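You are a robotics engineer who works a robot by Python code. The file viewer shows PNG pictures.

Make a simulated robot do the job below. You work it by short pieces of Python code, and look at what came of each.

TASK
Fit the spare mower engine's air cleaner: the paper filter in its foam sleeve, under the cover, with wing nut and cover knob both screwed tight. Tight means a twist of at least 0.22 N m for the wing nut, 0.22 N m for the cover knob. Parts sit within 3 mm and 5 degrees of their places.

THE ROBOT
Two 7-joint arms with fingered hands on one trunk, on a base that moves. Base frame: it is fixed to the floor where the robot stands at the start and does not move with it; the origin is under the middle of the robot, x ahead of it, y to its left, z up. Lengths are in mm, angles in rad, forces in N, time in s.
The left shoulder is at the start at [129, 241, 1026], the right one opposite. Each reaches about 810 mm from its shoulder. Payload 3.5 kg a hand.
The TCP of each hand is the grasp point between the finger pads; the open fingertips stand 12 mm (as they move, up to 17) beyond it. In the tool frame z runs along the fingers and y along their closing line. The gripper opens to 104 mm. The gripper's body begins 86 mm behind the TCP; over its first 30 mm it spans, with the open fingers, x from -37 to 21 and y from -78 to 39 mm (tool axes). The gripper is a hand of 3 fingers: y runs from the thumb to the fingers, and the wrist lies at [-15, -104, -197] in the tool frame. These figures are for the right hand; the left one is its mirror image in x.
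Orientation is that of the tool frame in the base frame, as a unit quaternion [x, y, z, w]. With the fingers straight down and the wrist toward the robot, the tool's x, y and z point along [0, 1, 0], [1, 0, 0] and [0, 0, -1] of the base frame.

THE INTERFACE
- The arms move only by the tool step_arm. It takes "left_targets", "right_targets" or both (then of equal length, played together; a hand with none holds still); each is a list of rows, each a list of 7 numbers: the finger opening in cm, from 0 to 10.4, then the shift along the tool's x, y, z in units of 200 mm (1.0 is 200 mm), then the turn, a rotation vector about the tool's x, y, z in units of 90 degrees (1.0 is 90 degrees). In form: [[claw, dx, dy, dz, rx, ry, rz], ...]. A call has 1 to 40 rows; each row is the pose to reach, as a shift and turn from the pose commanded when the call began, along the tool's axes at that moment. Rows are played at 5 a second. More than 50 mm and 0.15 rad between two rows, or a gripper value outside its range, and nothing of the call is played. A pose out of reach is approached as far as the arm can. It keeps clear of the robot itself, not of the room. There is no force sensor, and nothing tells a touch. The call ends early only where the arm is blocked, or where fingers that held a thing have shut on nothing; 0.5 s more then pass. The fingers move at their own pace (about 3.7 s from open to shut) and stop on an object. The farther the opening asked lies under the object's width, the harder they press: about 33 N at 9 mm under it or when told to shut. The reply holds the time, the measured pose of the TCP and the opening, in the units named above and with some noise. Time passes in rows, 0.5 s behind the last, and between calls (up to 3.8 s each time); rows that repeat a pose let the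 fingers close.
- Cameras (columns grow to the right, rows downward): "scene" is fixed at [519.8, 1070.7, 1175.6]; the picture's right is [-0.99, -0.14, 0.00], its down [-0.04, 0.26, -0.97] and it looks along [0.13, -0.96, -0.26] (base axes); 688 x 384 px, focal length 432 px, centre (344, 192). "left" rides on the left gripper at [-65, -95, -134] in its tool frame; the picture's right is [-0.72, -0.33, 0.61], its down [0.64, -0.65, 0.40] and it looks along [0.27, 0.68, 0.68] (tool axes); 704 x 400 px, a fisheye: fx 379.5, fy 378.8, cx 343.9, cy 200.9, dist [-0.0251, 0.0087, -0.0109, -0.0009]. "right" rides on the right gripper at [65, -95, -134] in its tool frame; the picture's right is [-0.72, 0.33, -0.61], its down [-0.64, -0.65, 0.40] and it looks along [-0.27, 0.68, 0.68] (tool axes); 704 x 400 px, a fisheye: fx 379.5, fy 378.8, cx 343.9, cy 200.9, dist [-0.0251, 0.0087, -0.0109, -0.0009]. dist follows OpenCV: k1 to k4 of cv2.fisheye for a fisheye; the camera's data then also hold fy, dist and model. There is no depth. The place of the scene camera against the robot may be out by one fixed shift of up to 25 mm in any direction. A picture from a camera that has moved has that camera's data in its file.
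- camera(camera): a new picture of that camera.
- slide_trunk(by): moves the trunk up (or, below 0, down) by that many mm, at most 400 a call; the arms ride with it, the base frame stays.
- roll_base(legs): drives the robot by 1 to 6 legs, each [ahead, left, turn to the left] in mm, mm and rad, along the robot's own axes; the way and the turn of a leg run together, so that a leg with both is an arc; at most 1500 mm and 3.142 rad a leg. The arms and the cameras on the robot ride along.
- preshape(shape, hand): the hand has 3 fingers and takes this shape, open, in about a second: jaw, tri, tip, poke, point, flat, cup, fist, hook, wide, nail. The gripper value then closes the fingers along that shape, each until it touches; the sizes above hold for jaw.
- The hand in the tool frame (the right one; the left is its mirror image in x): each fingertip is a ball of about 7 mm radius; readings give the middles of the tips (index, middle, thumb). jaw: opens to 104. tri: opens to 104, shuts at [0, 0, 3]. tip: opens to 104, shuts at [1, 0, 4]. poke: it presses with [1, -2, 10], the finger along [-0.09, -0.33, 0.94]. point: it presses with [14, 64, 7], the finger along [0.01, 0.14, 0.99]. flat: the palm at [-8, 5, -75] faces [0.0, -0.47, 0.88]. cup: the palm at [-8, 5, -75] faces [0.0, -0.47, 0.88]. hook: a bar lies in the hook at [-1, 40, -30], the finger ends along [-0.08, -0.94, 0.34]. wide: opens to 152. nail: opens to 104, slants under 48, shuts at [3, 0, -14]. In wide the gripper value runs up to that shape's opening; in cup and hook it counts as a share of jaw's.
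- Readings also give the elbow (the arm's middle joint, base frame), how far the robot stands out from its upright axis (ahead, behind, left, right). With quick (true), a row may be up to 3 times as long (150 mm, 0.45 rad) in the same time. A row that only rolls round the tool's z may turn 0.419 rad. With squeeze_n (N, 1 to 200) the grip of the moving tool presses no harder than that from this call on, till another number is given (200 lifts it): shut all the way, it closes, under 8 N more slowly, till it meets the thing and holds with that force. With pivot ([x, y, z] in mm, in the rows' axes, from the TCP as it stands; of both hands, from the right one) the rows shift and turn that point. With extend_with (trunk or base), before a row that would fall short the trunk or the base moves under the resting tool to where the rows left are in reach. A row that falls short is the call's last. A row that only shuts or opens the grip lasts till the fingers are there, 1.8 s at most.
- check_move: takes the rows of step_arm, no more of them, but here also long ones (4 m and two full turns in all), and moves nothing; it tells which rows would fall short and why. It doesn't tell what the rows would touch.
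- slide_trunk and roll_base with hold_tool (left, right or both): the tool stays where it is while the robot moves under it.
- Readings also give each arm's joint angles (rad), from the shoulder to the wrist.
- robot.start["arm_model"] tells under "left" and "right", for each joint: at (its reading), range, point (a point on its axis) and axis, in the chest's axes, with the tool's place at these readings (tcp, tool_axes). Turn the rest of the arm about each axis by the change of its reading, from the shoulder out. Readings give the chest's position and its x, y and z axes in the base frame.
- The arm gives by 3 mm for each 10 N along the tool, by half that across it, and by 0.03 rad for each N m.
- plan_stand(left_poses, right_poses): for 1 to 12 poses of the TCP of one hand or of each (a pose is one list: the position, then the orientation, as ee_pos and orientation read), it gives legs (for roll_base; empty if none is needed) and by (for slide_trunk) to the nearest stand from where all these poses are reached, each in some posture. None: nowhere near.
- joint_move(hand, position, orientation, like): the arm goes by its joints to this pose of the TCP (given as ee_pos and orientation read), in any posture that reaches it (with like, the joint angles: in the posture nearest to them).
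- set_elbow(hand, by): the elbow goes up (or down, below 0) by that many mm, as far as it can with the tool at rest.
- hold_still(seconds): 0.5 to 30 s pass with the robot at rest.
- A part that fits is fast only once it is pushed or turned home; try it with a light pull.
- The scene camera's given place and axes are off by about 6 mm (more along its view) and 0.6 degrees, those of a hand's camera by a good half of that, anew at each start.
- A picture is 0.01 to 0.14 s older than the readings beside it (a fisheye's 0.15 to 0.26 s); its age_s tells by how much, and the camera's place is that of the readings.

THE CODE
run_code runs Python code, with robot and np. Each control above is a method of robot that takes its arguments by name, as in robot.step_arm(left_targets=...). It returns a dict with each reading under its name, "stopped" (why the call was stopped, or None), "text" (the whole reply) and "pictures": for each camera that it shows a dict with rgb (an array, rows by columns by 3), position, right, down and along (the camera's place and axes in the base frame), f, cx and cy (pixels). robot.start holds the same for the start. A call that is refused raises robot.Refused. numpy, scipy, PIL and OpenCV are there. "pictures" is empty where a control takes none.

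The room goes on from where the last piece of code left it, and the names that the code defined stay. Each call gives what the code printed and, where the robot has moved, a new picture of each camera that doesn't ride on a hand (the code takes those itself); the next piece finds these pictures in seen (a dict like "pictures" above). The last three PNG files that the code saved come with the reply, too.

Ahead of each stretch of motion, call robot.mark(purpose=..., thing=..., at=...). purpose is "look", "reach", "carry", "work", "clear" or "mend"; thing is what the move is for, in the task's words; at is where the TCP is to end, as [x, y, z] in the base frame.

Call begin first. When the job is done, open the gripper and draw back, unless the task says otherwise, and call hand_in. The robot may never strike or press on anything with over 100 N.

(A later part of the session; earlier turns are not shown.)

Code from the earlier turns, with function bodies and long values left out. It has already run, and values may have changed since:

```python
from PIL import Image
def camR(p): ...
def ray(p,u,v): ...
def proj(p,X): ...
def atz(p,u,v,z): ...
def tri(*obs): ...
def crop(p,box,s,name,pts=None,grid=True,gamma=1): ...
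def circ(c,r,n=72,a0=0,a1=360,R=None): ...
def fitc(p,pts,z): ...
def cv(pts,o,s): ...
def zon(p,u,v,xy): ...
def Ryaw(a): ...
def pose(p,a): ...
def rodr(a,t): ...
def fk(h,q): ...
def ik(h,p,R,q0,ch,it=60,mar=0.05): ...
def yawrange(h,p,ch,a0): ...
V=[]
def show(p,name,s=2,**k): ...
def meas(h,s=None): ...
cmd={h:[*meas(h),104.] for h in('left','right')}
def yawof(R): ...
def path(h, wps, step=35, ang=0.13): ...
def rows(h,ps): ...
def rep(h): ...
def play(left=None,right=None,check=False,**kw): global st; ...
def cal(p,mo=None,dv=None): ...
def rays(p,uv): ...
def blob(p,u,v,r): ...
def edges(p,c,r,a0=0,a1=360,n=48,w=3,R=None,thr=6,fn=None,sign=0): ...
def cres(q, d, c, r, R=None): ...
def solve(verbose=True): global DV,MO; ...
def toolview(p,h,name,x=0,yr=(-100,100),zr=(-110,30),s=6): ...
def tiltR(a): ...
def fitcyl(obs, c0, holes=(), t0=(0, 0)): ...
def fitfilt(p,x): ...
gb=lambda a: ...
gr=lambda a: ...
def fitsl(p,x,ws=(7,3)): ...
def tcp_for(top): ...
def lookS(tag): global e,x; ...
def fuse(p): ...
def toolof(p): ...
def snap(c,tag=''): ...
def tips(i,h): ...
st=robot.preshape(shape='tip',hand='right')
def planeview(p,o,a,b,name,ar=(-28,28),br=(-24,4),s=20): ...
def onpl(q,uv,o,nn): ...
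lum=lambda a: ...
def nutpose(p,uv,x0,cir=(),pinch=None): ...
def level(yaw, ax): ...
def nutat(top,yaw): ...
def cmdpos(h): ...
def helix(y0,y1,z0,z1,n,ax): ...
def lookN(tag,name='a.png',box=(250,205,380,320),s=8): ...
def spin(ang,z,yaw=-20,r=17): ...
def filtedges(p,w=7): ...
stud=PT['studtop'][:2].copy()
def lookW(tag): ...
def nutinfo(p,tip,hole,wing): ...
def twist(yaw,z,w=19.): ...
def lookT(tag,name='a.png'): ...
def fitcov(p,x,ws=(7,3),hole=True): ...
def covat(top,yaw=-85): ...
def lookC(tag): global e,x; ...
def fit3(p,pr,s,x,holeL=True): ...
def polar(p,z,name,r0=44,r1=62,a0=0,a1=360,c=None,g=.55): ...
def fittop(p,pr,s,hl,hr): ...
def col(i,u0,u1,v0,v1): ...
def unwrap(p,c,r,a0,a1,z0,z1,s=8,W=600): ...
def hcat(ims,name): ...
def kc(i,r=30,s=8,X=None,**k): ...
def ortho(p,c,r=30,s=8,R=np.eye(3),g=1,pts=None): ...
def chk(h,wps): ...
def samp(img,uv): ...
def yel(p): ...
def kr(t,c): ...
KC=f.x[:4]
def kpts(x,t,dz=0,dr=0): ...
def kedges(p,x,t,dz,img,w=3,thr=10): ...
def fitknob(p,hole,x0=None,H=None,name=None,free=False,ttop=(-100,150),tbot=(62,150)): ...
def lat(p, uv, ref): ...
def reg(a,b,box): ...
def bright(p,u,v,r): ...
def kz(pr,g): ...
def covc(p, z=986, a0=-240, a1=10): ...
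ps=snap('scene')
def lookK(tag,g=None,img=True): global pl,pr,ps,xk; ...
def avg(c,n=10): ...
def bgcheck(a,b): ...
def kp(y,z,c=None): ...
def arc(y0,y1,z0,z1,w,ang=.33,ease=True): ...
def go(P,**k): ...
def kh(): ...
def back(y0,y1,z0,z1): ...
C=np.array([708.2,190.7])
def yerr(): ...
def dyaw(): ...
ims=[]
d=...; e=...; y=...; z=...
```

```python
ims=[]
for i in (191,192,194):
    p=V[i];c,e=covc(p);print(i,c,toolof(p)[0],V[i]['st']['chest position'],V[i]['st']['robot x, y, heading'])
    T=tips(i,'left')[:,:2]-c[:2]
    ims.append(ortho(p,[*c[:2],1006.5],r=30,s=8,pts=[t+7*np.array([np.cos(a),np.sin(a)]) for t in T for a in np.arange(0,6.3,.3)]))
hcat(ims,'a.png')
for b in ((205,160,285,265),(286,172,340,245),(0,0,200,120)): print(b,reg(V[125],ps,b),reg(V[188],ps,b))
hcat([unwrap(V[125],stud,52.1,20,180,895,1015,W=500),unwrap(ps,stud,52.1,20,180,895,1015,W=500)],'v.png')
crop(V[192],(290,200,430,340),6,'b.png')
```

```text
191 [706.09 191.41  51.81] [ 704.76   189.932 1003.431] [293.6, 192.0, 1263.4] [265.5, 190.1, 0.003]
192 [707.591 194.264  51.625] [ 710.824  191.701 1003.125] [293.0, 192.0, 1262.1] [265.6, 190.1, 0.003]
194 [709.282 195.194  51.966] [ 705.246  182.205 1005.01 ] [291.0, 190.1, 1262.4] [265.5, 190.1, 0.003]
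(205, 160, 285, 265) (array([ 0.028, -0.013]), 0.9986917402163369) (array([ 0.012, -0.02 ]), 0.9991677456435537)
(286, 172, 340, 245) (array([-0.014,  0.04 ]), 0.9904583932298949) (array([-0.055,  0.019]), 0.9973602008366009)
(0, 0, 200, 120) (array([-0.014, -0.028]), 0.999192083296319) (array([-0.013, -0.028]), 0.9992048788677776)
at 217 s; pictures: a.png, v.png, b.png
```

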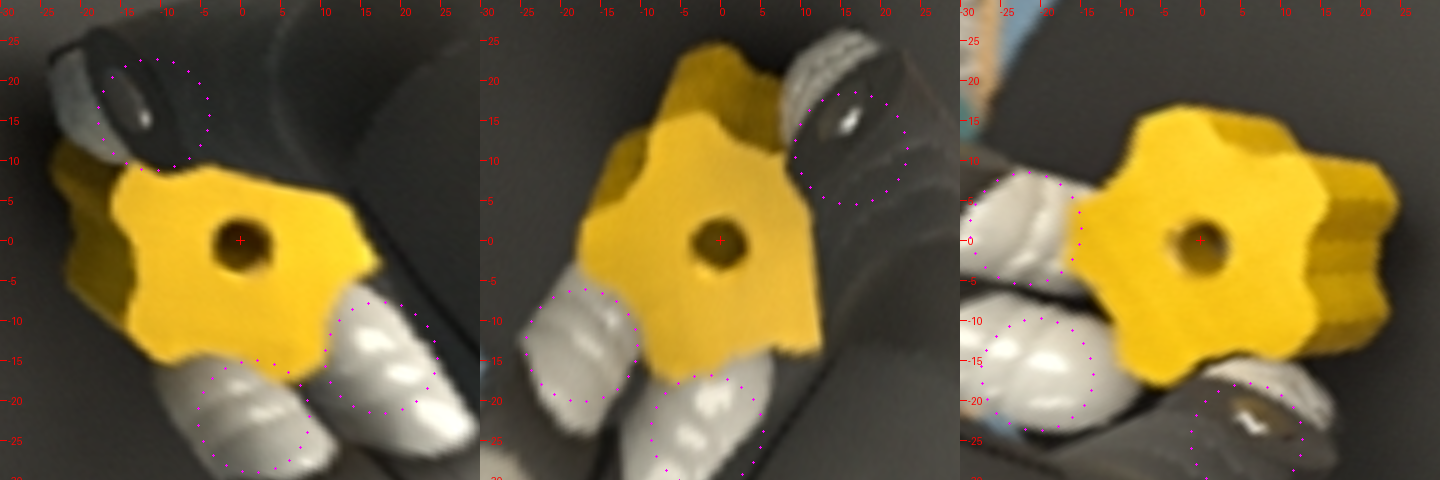

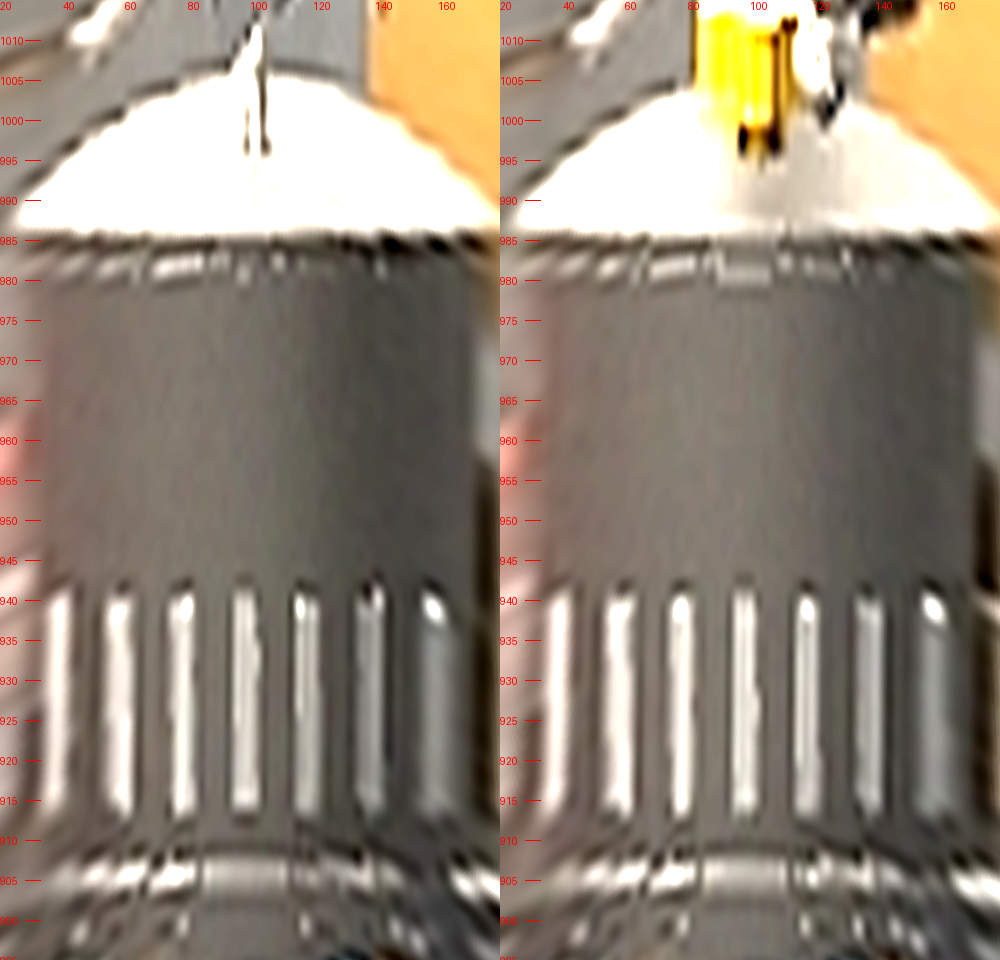

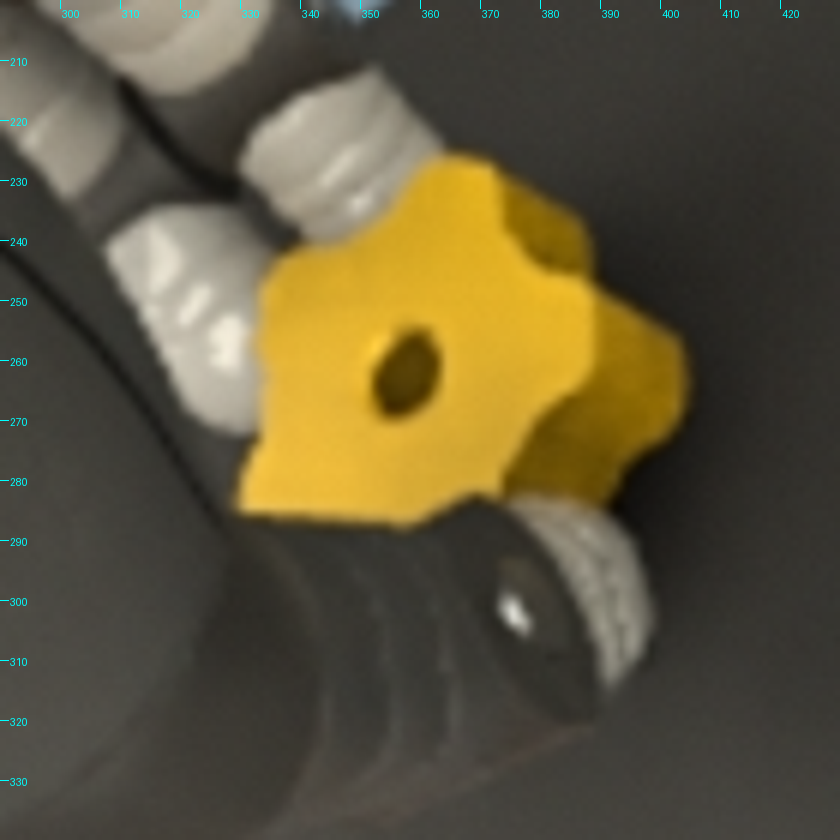

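```python
pl=snap('left','slip'); ps=snap('scene'); pr=snap('right')
print(blob(V[193],373,250,10),blob(pl,373,250,10))
show(pl,'a.png')
ims=[]
for i in (181,191,192,len(V)-3):
    p=V[i];tp,tR=toolof(p);T=tips(i,'left');q=cal(p)
    pts=[]
    for t in T:
        d=t-q['position'];d/=np.linalg.norm(d);a=np.cross(d,[0,0,1]);a/=np.linalg.norm(a);b=np.cross(d,a)
        pts+=list(proj(q,np.array([t+7*(a*np.cos(s)+b*np.sin(s)) for s in np.arange(0,6.3,.25)])))
    crop(p,(295,205,425,335),5,'u.png',pts=pts);ims.append(Image.open('u.png').copy())
hcat(ims[:2],'b.png');hcat(ims[2:],'u.png')
```

```text
V 197 left slip
V 198 scene 
V 199 right 
(np.float64(373.58495802894714), np.float64(250.1463097769074)) (np.float64(373.5852384519553), np.float64(250.1542943489893))
at 217 s; pictures: a.png, b.png, u.png
```

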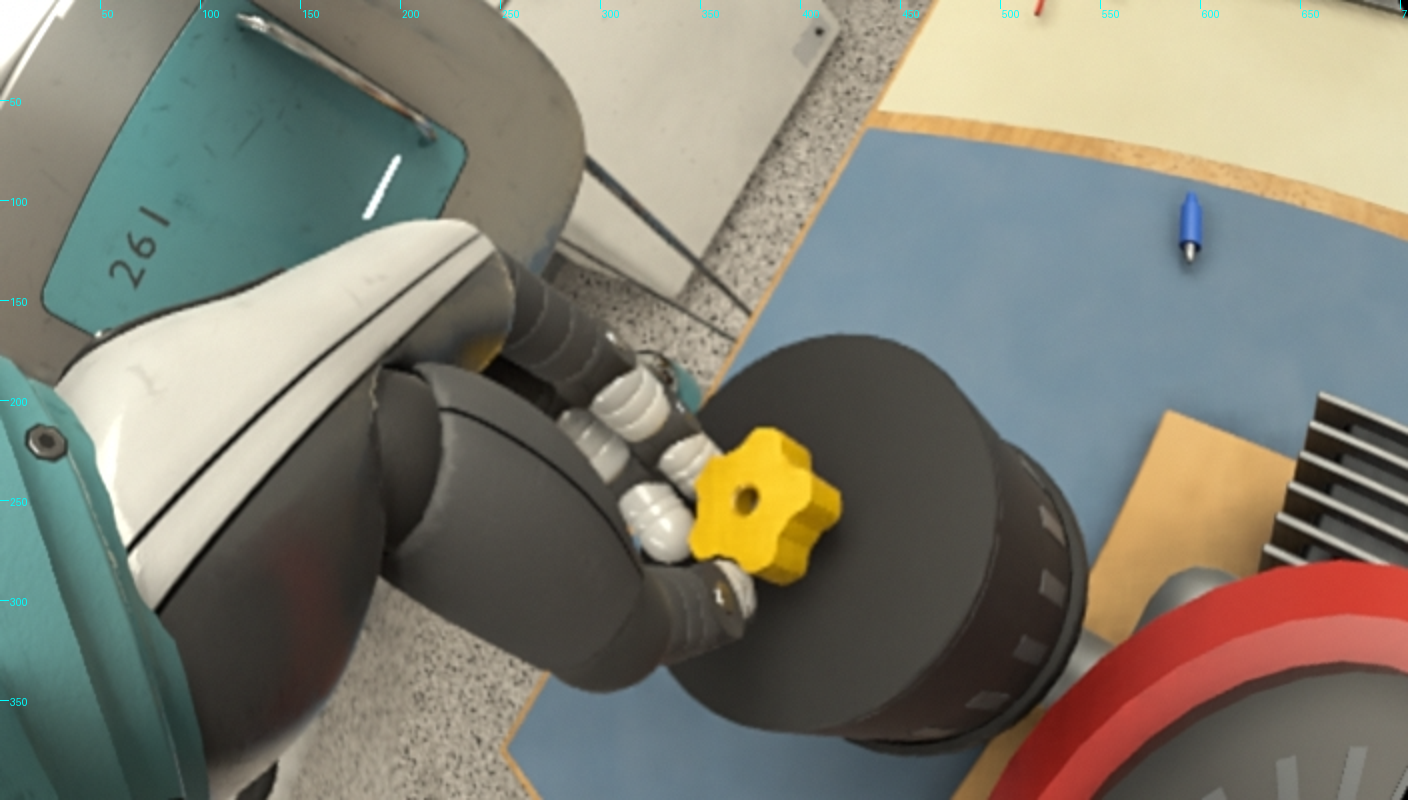

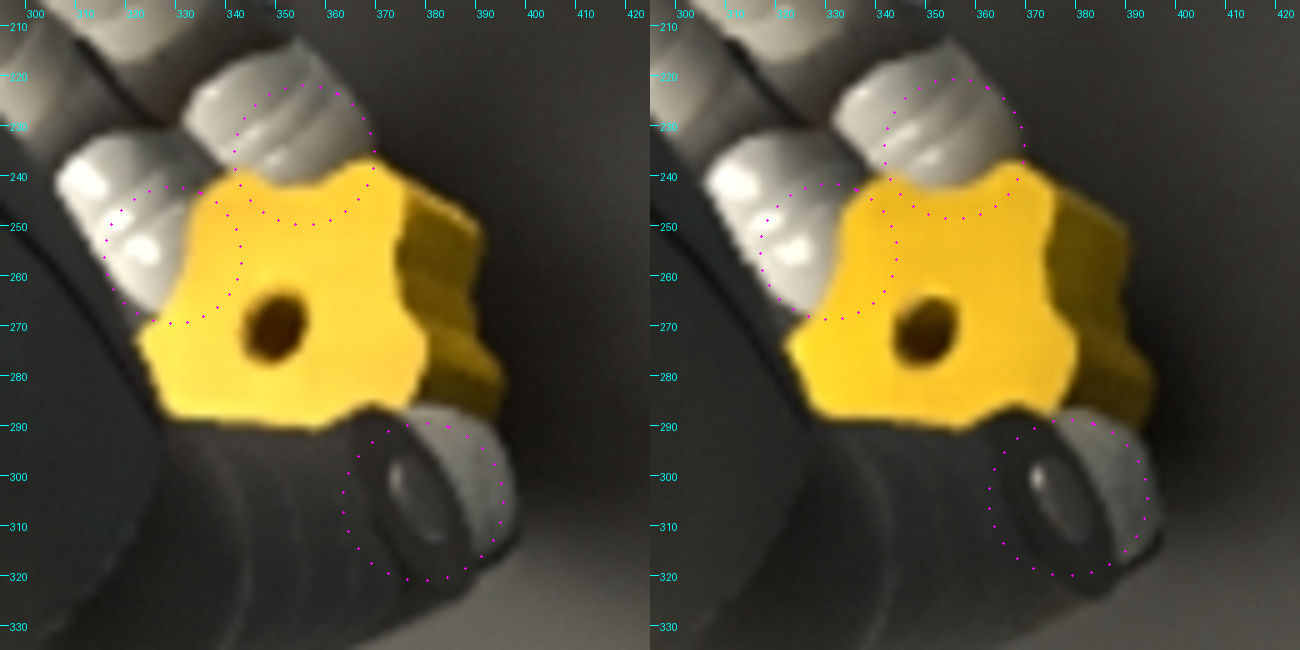

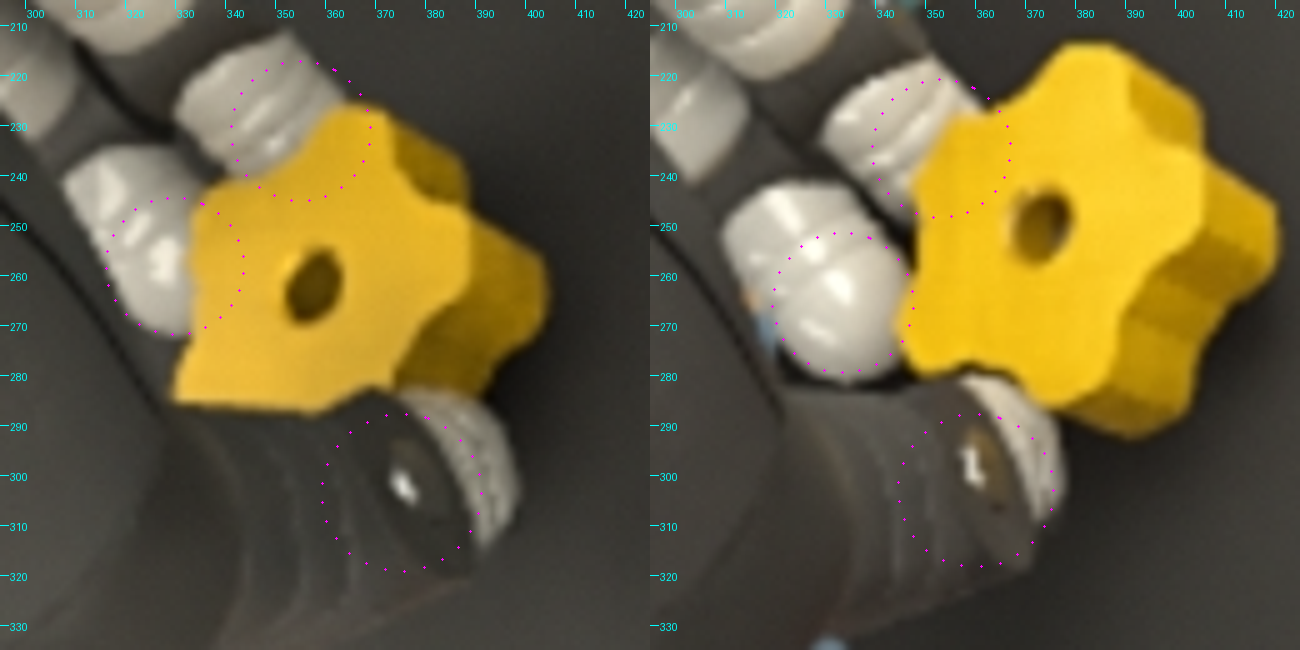

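```python
R0=Ryaw(-208);p0=cmd['left'][0]
robot.mark(purpose='mend',thing='cover knob',at=[float(x) for x in kp(-111,1004.3)])
P=[(p0+R0@[13,0,0],R0,24),(p0+R0@[17,0,0],R0,50),(p0+R0@[17,0,0],R0,50)]
A=arc(-208,-111,1004,1004.3,50,ang=.14,ease=False);n=len(A)
P+=[(a[0]+R0@[17*max(0,1-(i+1)/4),0,0],a[1],a[2]) for i,a in enumerate(A[:4])]
y4=-208+97*4/n
P+=arc(y4,-111,1004.1,1004.3,50,ang=.3)
r=play(left=P,check=True)
if 'every row' in r['text']:
    go(P)
def kang(tag,name=None):
    p=snap('left',tag);c,e=covc(p);q=cal(p)
    h=blob(p,*proj(q,np.array([[*c[:2],1006.5]]))[0],10);X=atz(q,*h,1006.5);y=yawof(toolof(p)[1])
    Yl=yel(p);R_=p['rgb'][...,0].astype(float);t=np.radians(y+np.arange(-125,50,2.));best=[]
    for a in np.arange(-36,36,.5):
        r=kr(t-np.radians(y+a),KC);f=lambda dr:samp(R_,proj(q,X+np.c_[(r+dr)*np.cos(t),(r+dr)*np.sin(t),0*t]))
        best.append((sum((f(-d)-f(d)).mean() for d in (.5,1,1.5)),a))
    a=max(best)[1];x,_=fitknob(p,h,np.r_[X,0,0,np.radians(y+a)],name=name)
    print('lobe',round(y+a,1),'lag',a,'yerr',round(yerr(),2),'knob in tool',toolof(p)[1].T@(X-toolof(p)[0]));return y+a
kang('free','a.png')
```

```text
12 rows: every row is in reach
left fingertips at the last pose, as now bent (base frame): [[696.0, 173.0, 998.0], [713.0, 176.0, 1001.0], [718.0, 203.0, 1002.0]]
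left t 220.7 pos [ 708.7  190.6 1003.9] yaw -111.0 err [ 1.011 -2.117 -0.4  ] rot err deg [0.154 0.205 0.021] w 49.7 stopped None
   tips [[-6.0, 32.8, 4.3], [11.2, 32.5, 4.4], [-0.4, -33.2, 2.8]] q [1.618, 0.354, -1.71, 1.424, 2.121, -1.038, -1.061] elbow [605.3, 510.9, 1243.5] chest [292.7, 191.2, 1262.5]
["left joints allow a turn about the tool's z of: [2.094, -0.698]"]
V 200 left free
top [ 706.887  191.468 1007.354] tilt [ 0.881 -0.826] lobe -111.5 H 12.66 rms 0.47 | tool top [-2.161  0.251 -3.129] axis [ 0.014 -0.02   1.   ] dyaw -0.4
lobe -110.5 lag 0.5 yerr 0.02 knob in tool [-1.974  0.251 -2.276]
at 221 s; pictures: scene, a.png
```

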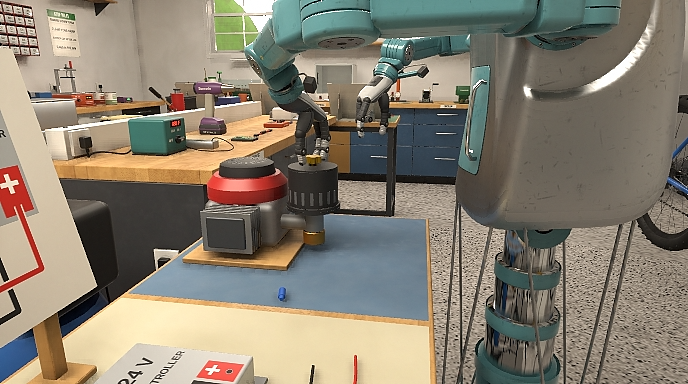

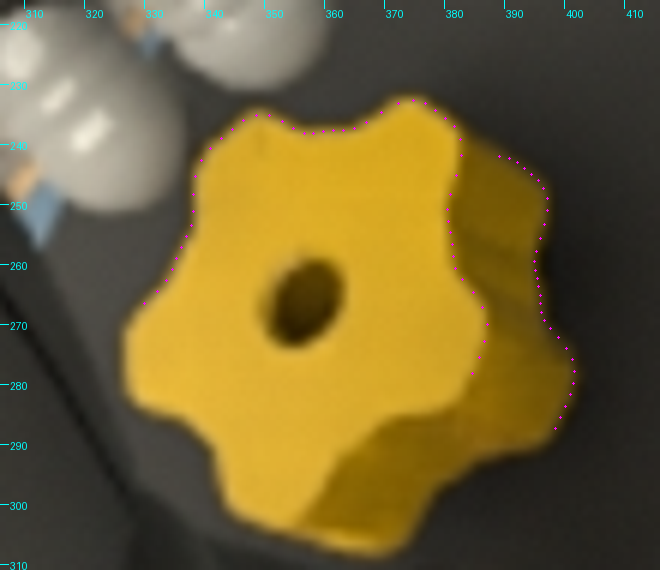

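```python
C=C+(Ryaw(-111)@[-3.4,-0.4,0])[:2];print(C)
robot.mark(purpose='work',thing='cover knob',at=[float(x) for x in kp(-125,1003.8)])
P=[(kp(-111,1003.8),Ryaw(-111),42),(kp(-111,1003.8),Ryaw(-111),14)]+arc(-111,-125,1003.8,1003.8,14,ang=.07,ease=False)
go(P,squeeze_n=40)
kang('tw1','a.png')
```

```text
[705.169 192.292]
left t 223.0 pos [ 708.4  191.3 1003.2] yaw -124.6 err [ 3.239 -3.073 -0.6  ] rot err deg [-0.259  0.322  0.449] w 24.2 stopped None
   tips [[-6.4, 20.8, 3.7], [11.6, 20.1, 2.4], [-5.2, -17.8, 2.3]] q [1.578, 0.288, -1.655, 1.297, 2.159, -1.225, -1.312] elbow [609.8, 492.0, 1234.4] chest [292.7, 192.3, 1262.4]
["left joints allow a turn about the tool's z of: [1.92, -0.873]"]
V 201 left tw1
top [ 708.493  190.818 1007.171] tilt [-0.119  0.801] lobe -112.9 H 12.66 rms 0.62 | tool top [ 0.975  0.79  -4.723] axis [-0.008  0.001  1.   ] dyaw 11.6
lobe -112.9 lag 11.5 yerr 0.45 knob in tool [ 0.92   0.912 -4.051]
at 223 s; pictures: scene, a.png
```

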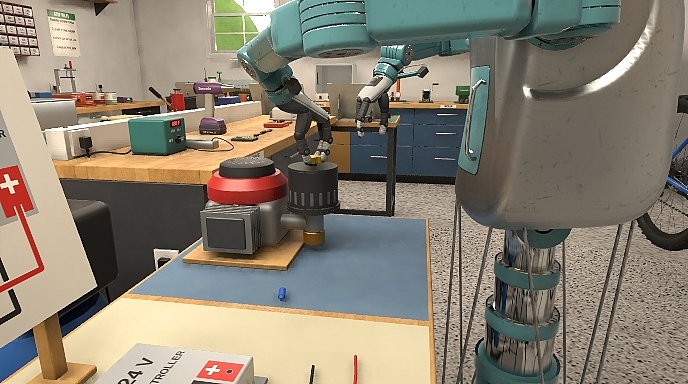

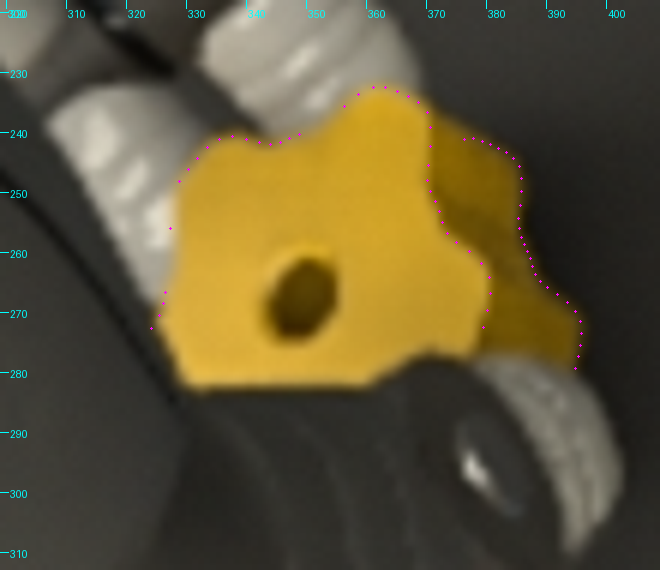

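```python
go(arc(-125,-133,1003.8,1003.8,14,ang=.05,ease=False))
kang('tw2','a.png')
```

```text
left t 224.6 pos [ 706.7  194.6 1001.9] yaw -132.1 err [ 1.249  0.246 -1.9  ] rot err deg [-0.065  0.149  0.909] w 24.3 stopped None
   tips [[-7.3, 19.3, 3.4], [11.7, 20.7, 3.4], [-4.8, -16.8, 1.7]] q [1.585, 0.237, -1.663, 1.22, 2.19, -1.319, -1.445] elbow [612.0, 476.4, 1235.6] chest [292.4, 192.8, 1261.9]
["left joints allow a turn about the tool's z of: [1.745, -1.047]"]
V 202 left tw2
top [ 708.612  193.625 1008.046] tilt [-0.242  0.889] lobe -112.1 H 12.66 rms 0.83 | tool top [ 2.077 -0.671 -6.896] axis [-0.002  0.011  1.   ] dyaw 19.9
lobe -111.4 lag 20.5 yerr 0.91 knob in tool [ 2.252 -0.046 -5.349]
at 225 s; pictures: scene, a.png
```

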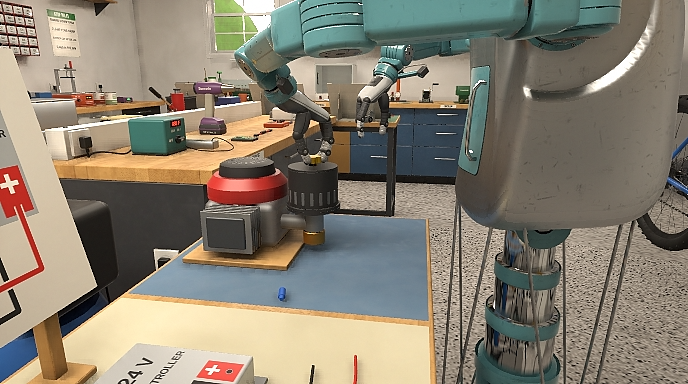

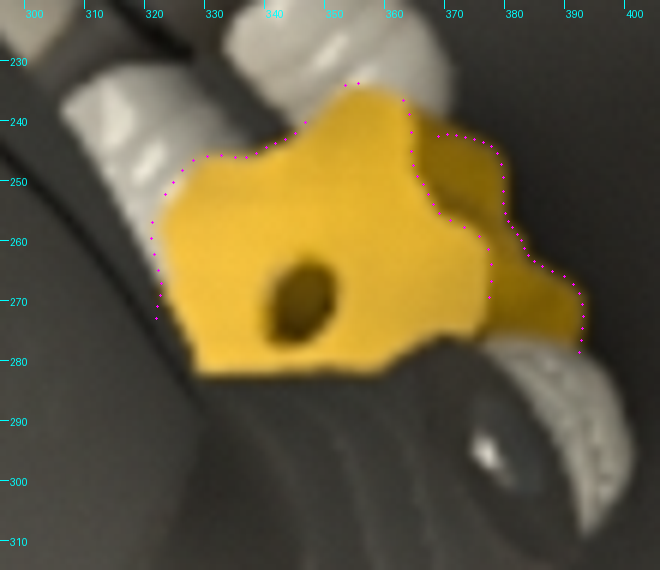

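```python
p0=cmd['left'][0]
robot.mark(purpose='clear',thing='cover knob',at=[690,280,1085])
P=path('left',[(None,None,58),(p0+[0,0,25],None,None,13),([698,215,1065],-130,None,30),([690,280,1085],-120,None,30)])
r=play(left=P,check=True)
if 'every row' in r['text']:
    play(left=P)
    pl=snap('left','final'); ps=snap('scene'); pr=snap('right')
    show(pl,'a.png')
    hcat([kc(len(V)-2,50,7,X=[*stud,950]),kc(len(V)-1,85,4,X=[*stud,950],gamma=.7)],'t.png')
    hcat([unwrap(pr,stud,52.1,150,310,885,1005,s=5,W=400),unwrap(ps,stud,52.1,20,180,885,1005,s=5,W=400),ortho(pl,[*stud,1006.5])],'b.png')
    kz(pr,(364.5,45.5))
```

```text
8 rows: every row is in reach
left fingertips at the last pose, as now bent (base frame): [[675.0, 266.0, 1081.0], [690.0, 255.0, 1081.0], [694.0, 296.0, 1082.0]]
left t 228.4 pos [ 689.1  278.6 1083.7] yaw -120.1 err [-0.9 -1.4 -1.3] rot err deg [-0.111  0.03  -0.128] w 57.2 stopped None
   tips [[-6.1, 36.4, 4.1], [10.9, 35.8, 3.7], [0.0, -37.2, 2.2]] q [1.749, 0.593, -1.63, 1.585, 2.243, -1.292, -1.201] elbow [580.1, 576.6, 1280.1] chest [292.2, 192.8, 1261.9]
["left joints allow a turn about the tool's z of: [2.094, -4.189]"]
V 203 left final
V 204 scene 
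V 205 right 
right cam: hole [364.663  44.916] lat 0.32 z 1005.25 sh [-0.166 -0.177]
at 228 s; pictures: scene, a.png, t.png, b.png
```

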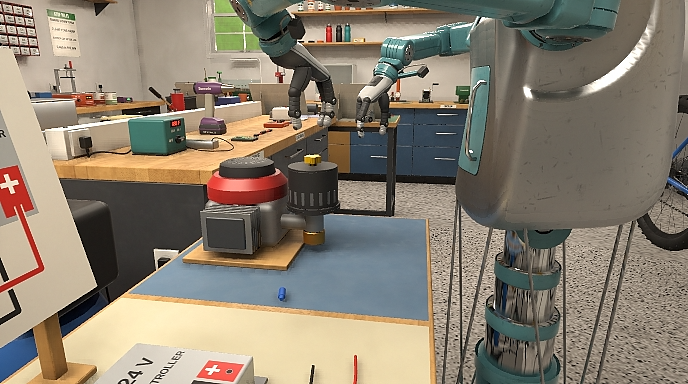

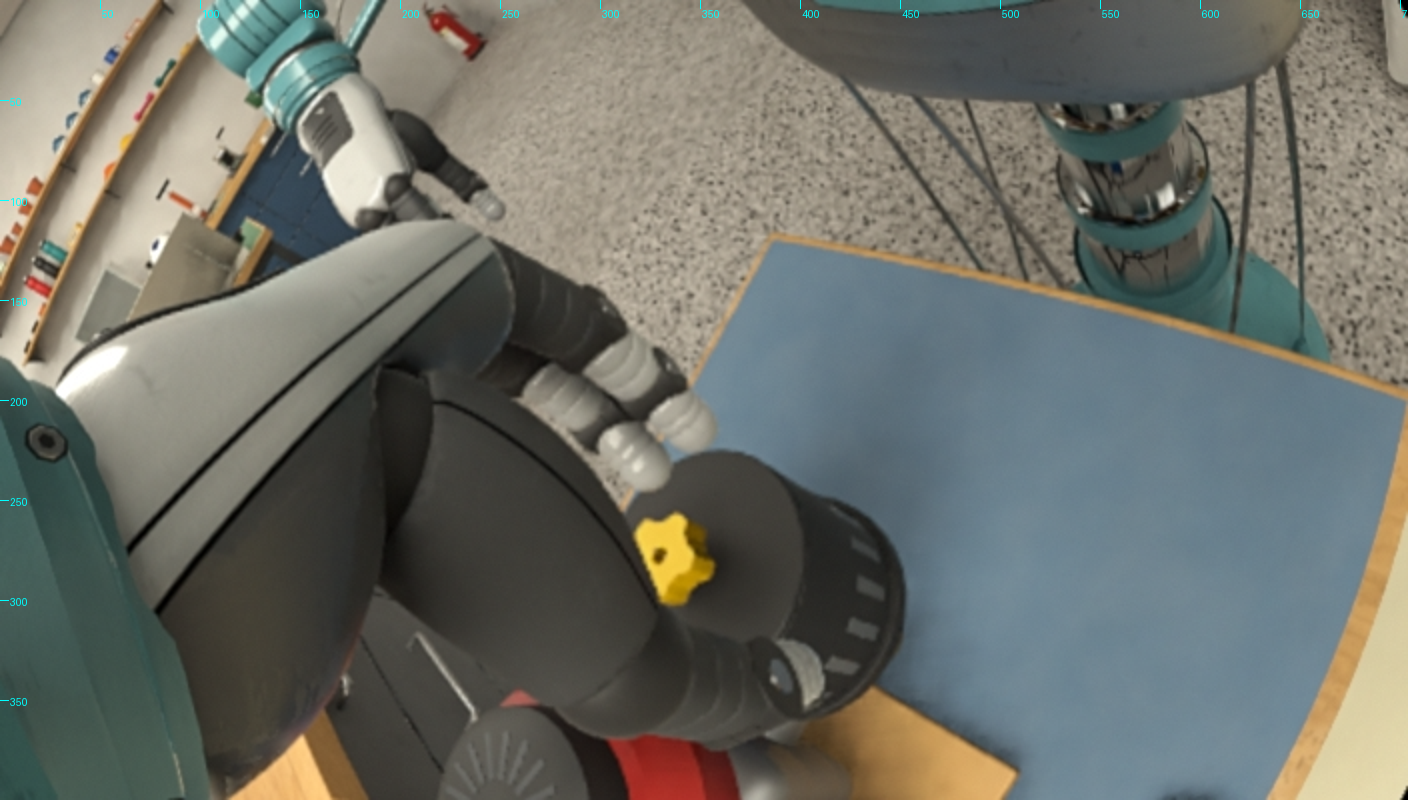

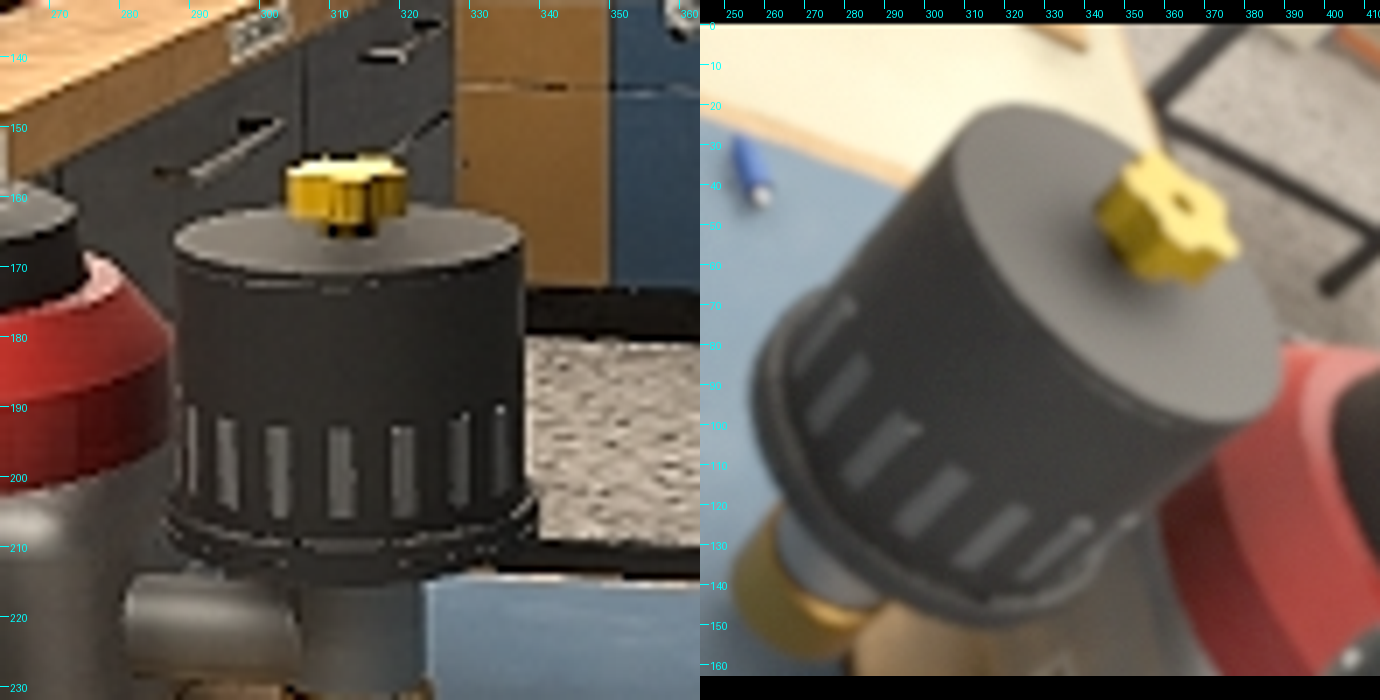

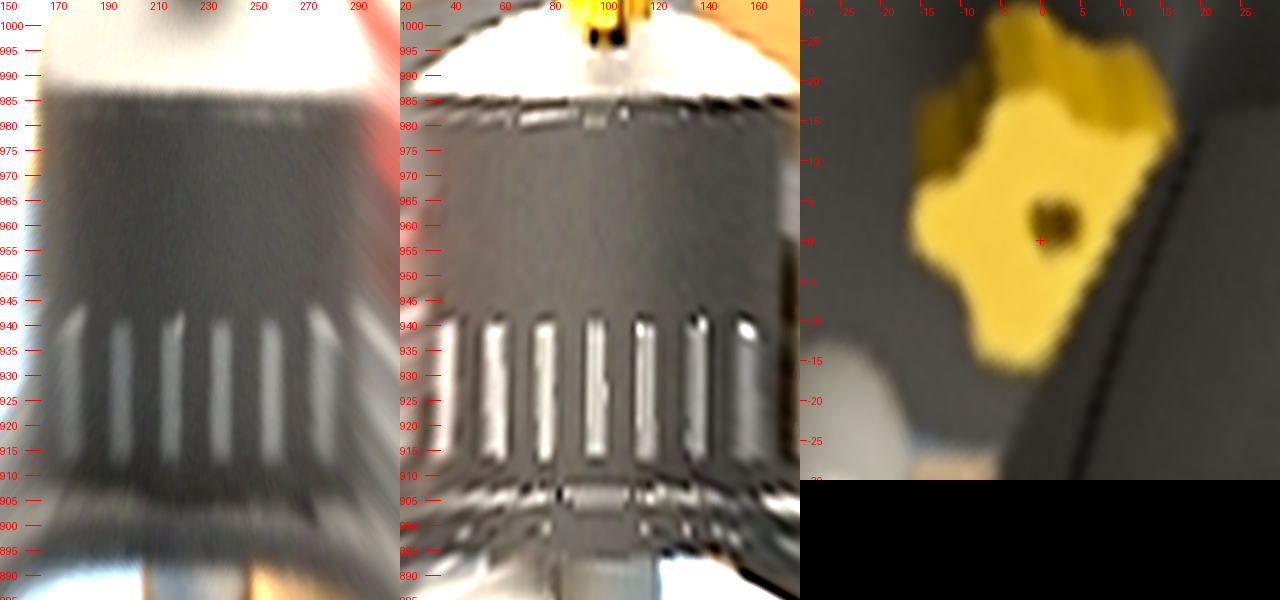

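```python
for b in ((205,160,285,265),(286,172,340,245),(296,214,330,250),(0,0,200,120),(270,280,295,308),(100,335,260,380)):
    print(b,[reg(V[i],ps,b)[0] for i in ((125,198) if b[1]==172 else (0,125,198))])
q=cal(pl);h=blob(pl,330,278,6);X=atz(q,*h,1006.5);R_=pl['rgb'][...,0].astype(float);t=np.radians(np.arange(50,275,2.));best=[]
for a in np.arange(-140,-80,.5):
    r=kr(t-np.radians(a),KC);f=lambda dr:samp(R_,proj(q,X+np.c_[(r+dr)*np.cos(t),(r+dr)*np.sin(t),0*t]))
    best.append((sum((f(-d)-f(d)).mean() for d in (.5,1,1.5)),a))
print('lobe',max(best))
Image.fromarray(np.vstack([V[0]['rgb'],ps['rgb']])).resize((1032,1152)).save('a.png')
```

```text
(205, 160, 285, 265) [array([-0.068,  0.042]), array([-0.011,  0.018]), array([ 0.005, -0.   ])]
(286, 172, 340, 245) [array([-0.041,  0.004]), array([-0.015, -0.046])]
(296, 214, 330, 250) [array([-0.014,  0.053]), array([-0.033,  0.088]), array([-0.183,  0.037])]
(0, 0, 200, 120) [array([-0.011, -0.03 ]), array([-0.013, -0.028]), array([-0.013, -0.028])]
(270, 280, 295, 308) [array([ 0.213, -0.179]), array([ 0.014, -0.209]), array([ 0.07 , -0.244])]
(100, 335, 260, 380) [array([ 0.02 , -0.053]), array([ 0.012, -0.053]), array([ 0.011, -0.054])]
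lobe (np.float64(232.50488826362124), np.float64(-111.0))
at 228 s; pictures: a.png
```

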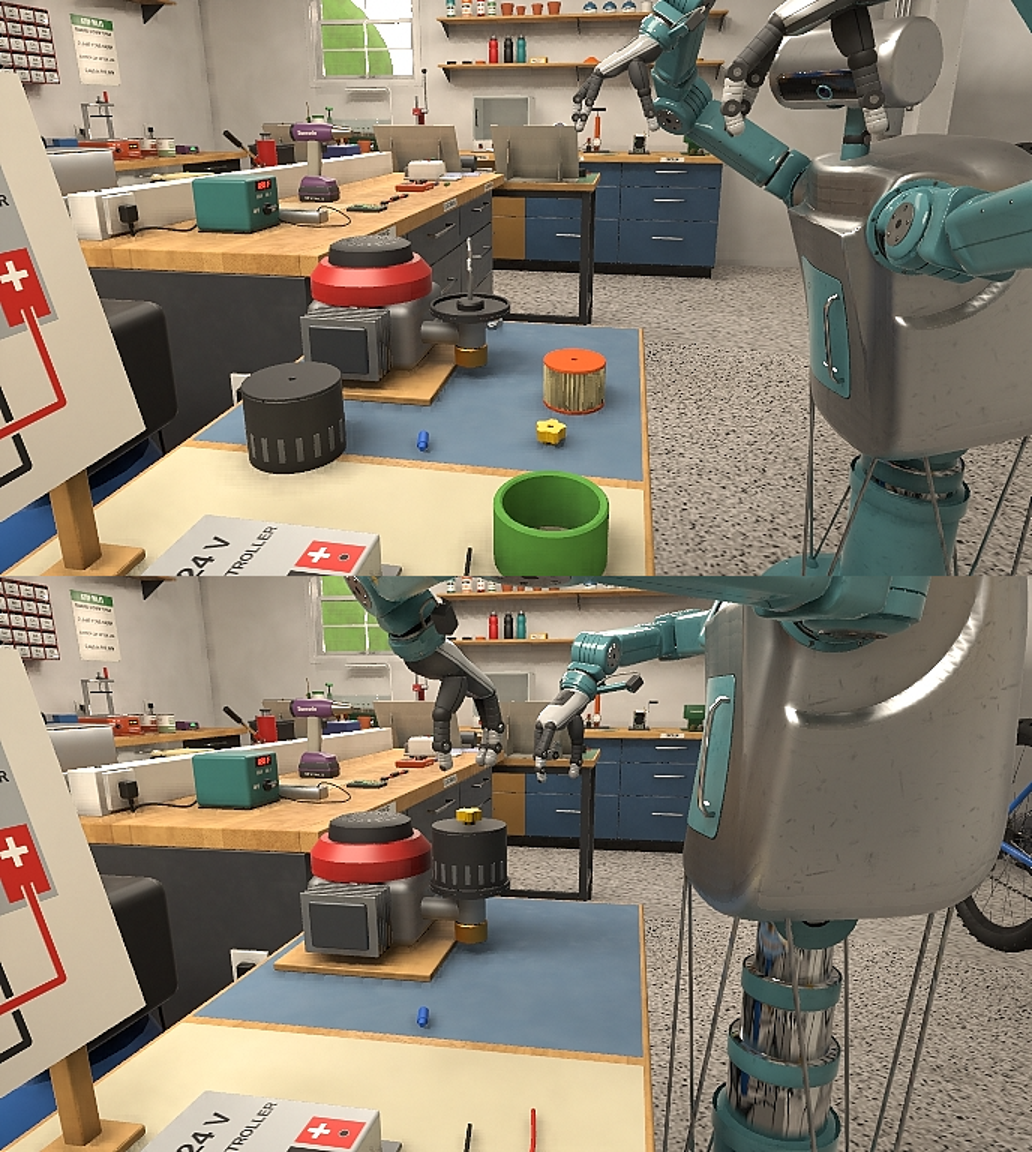

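Request:
hand_in()

```text
Handed in.
```

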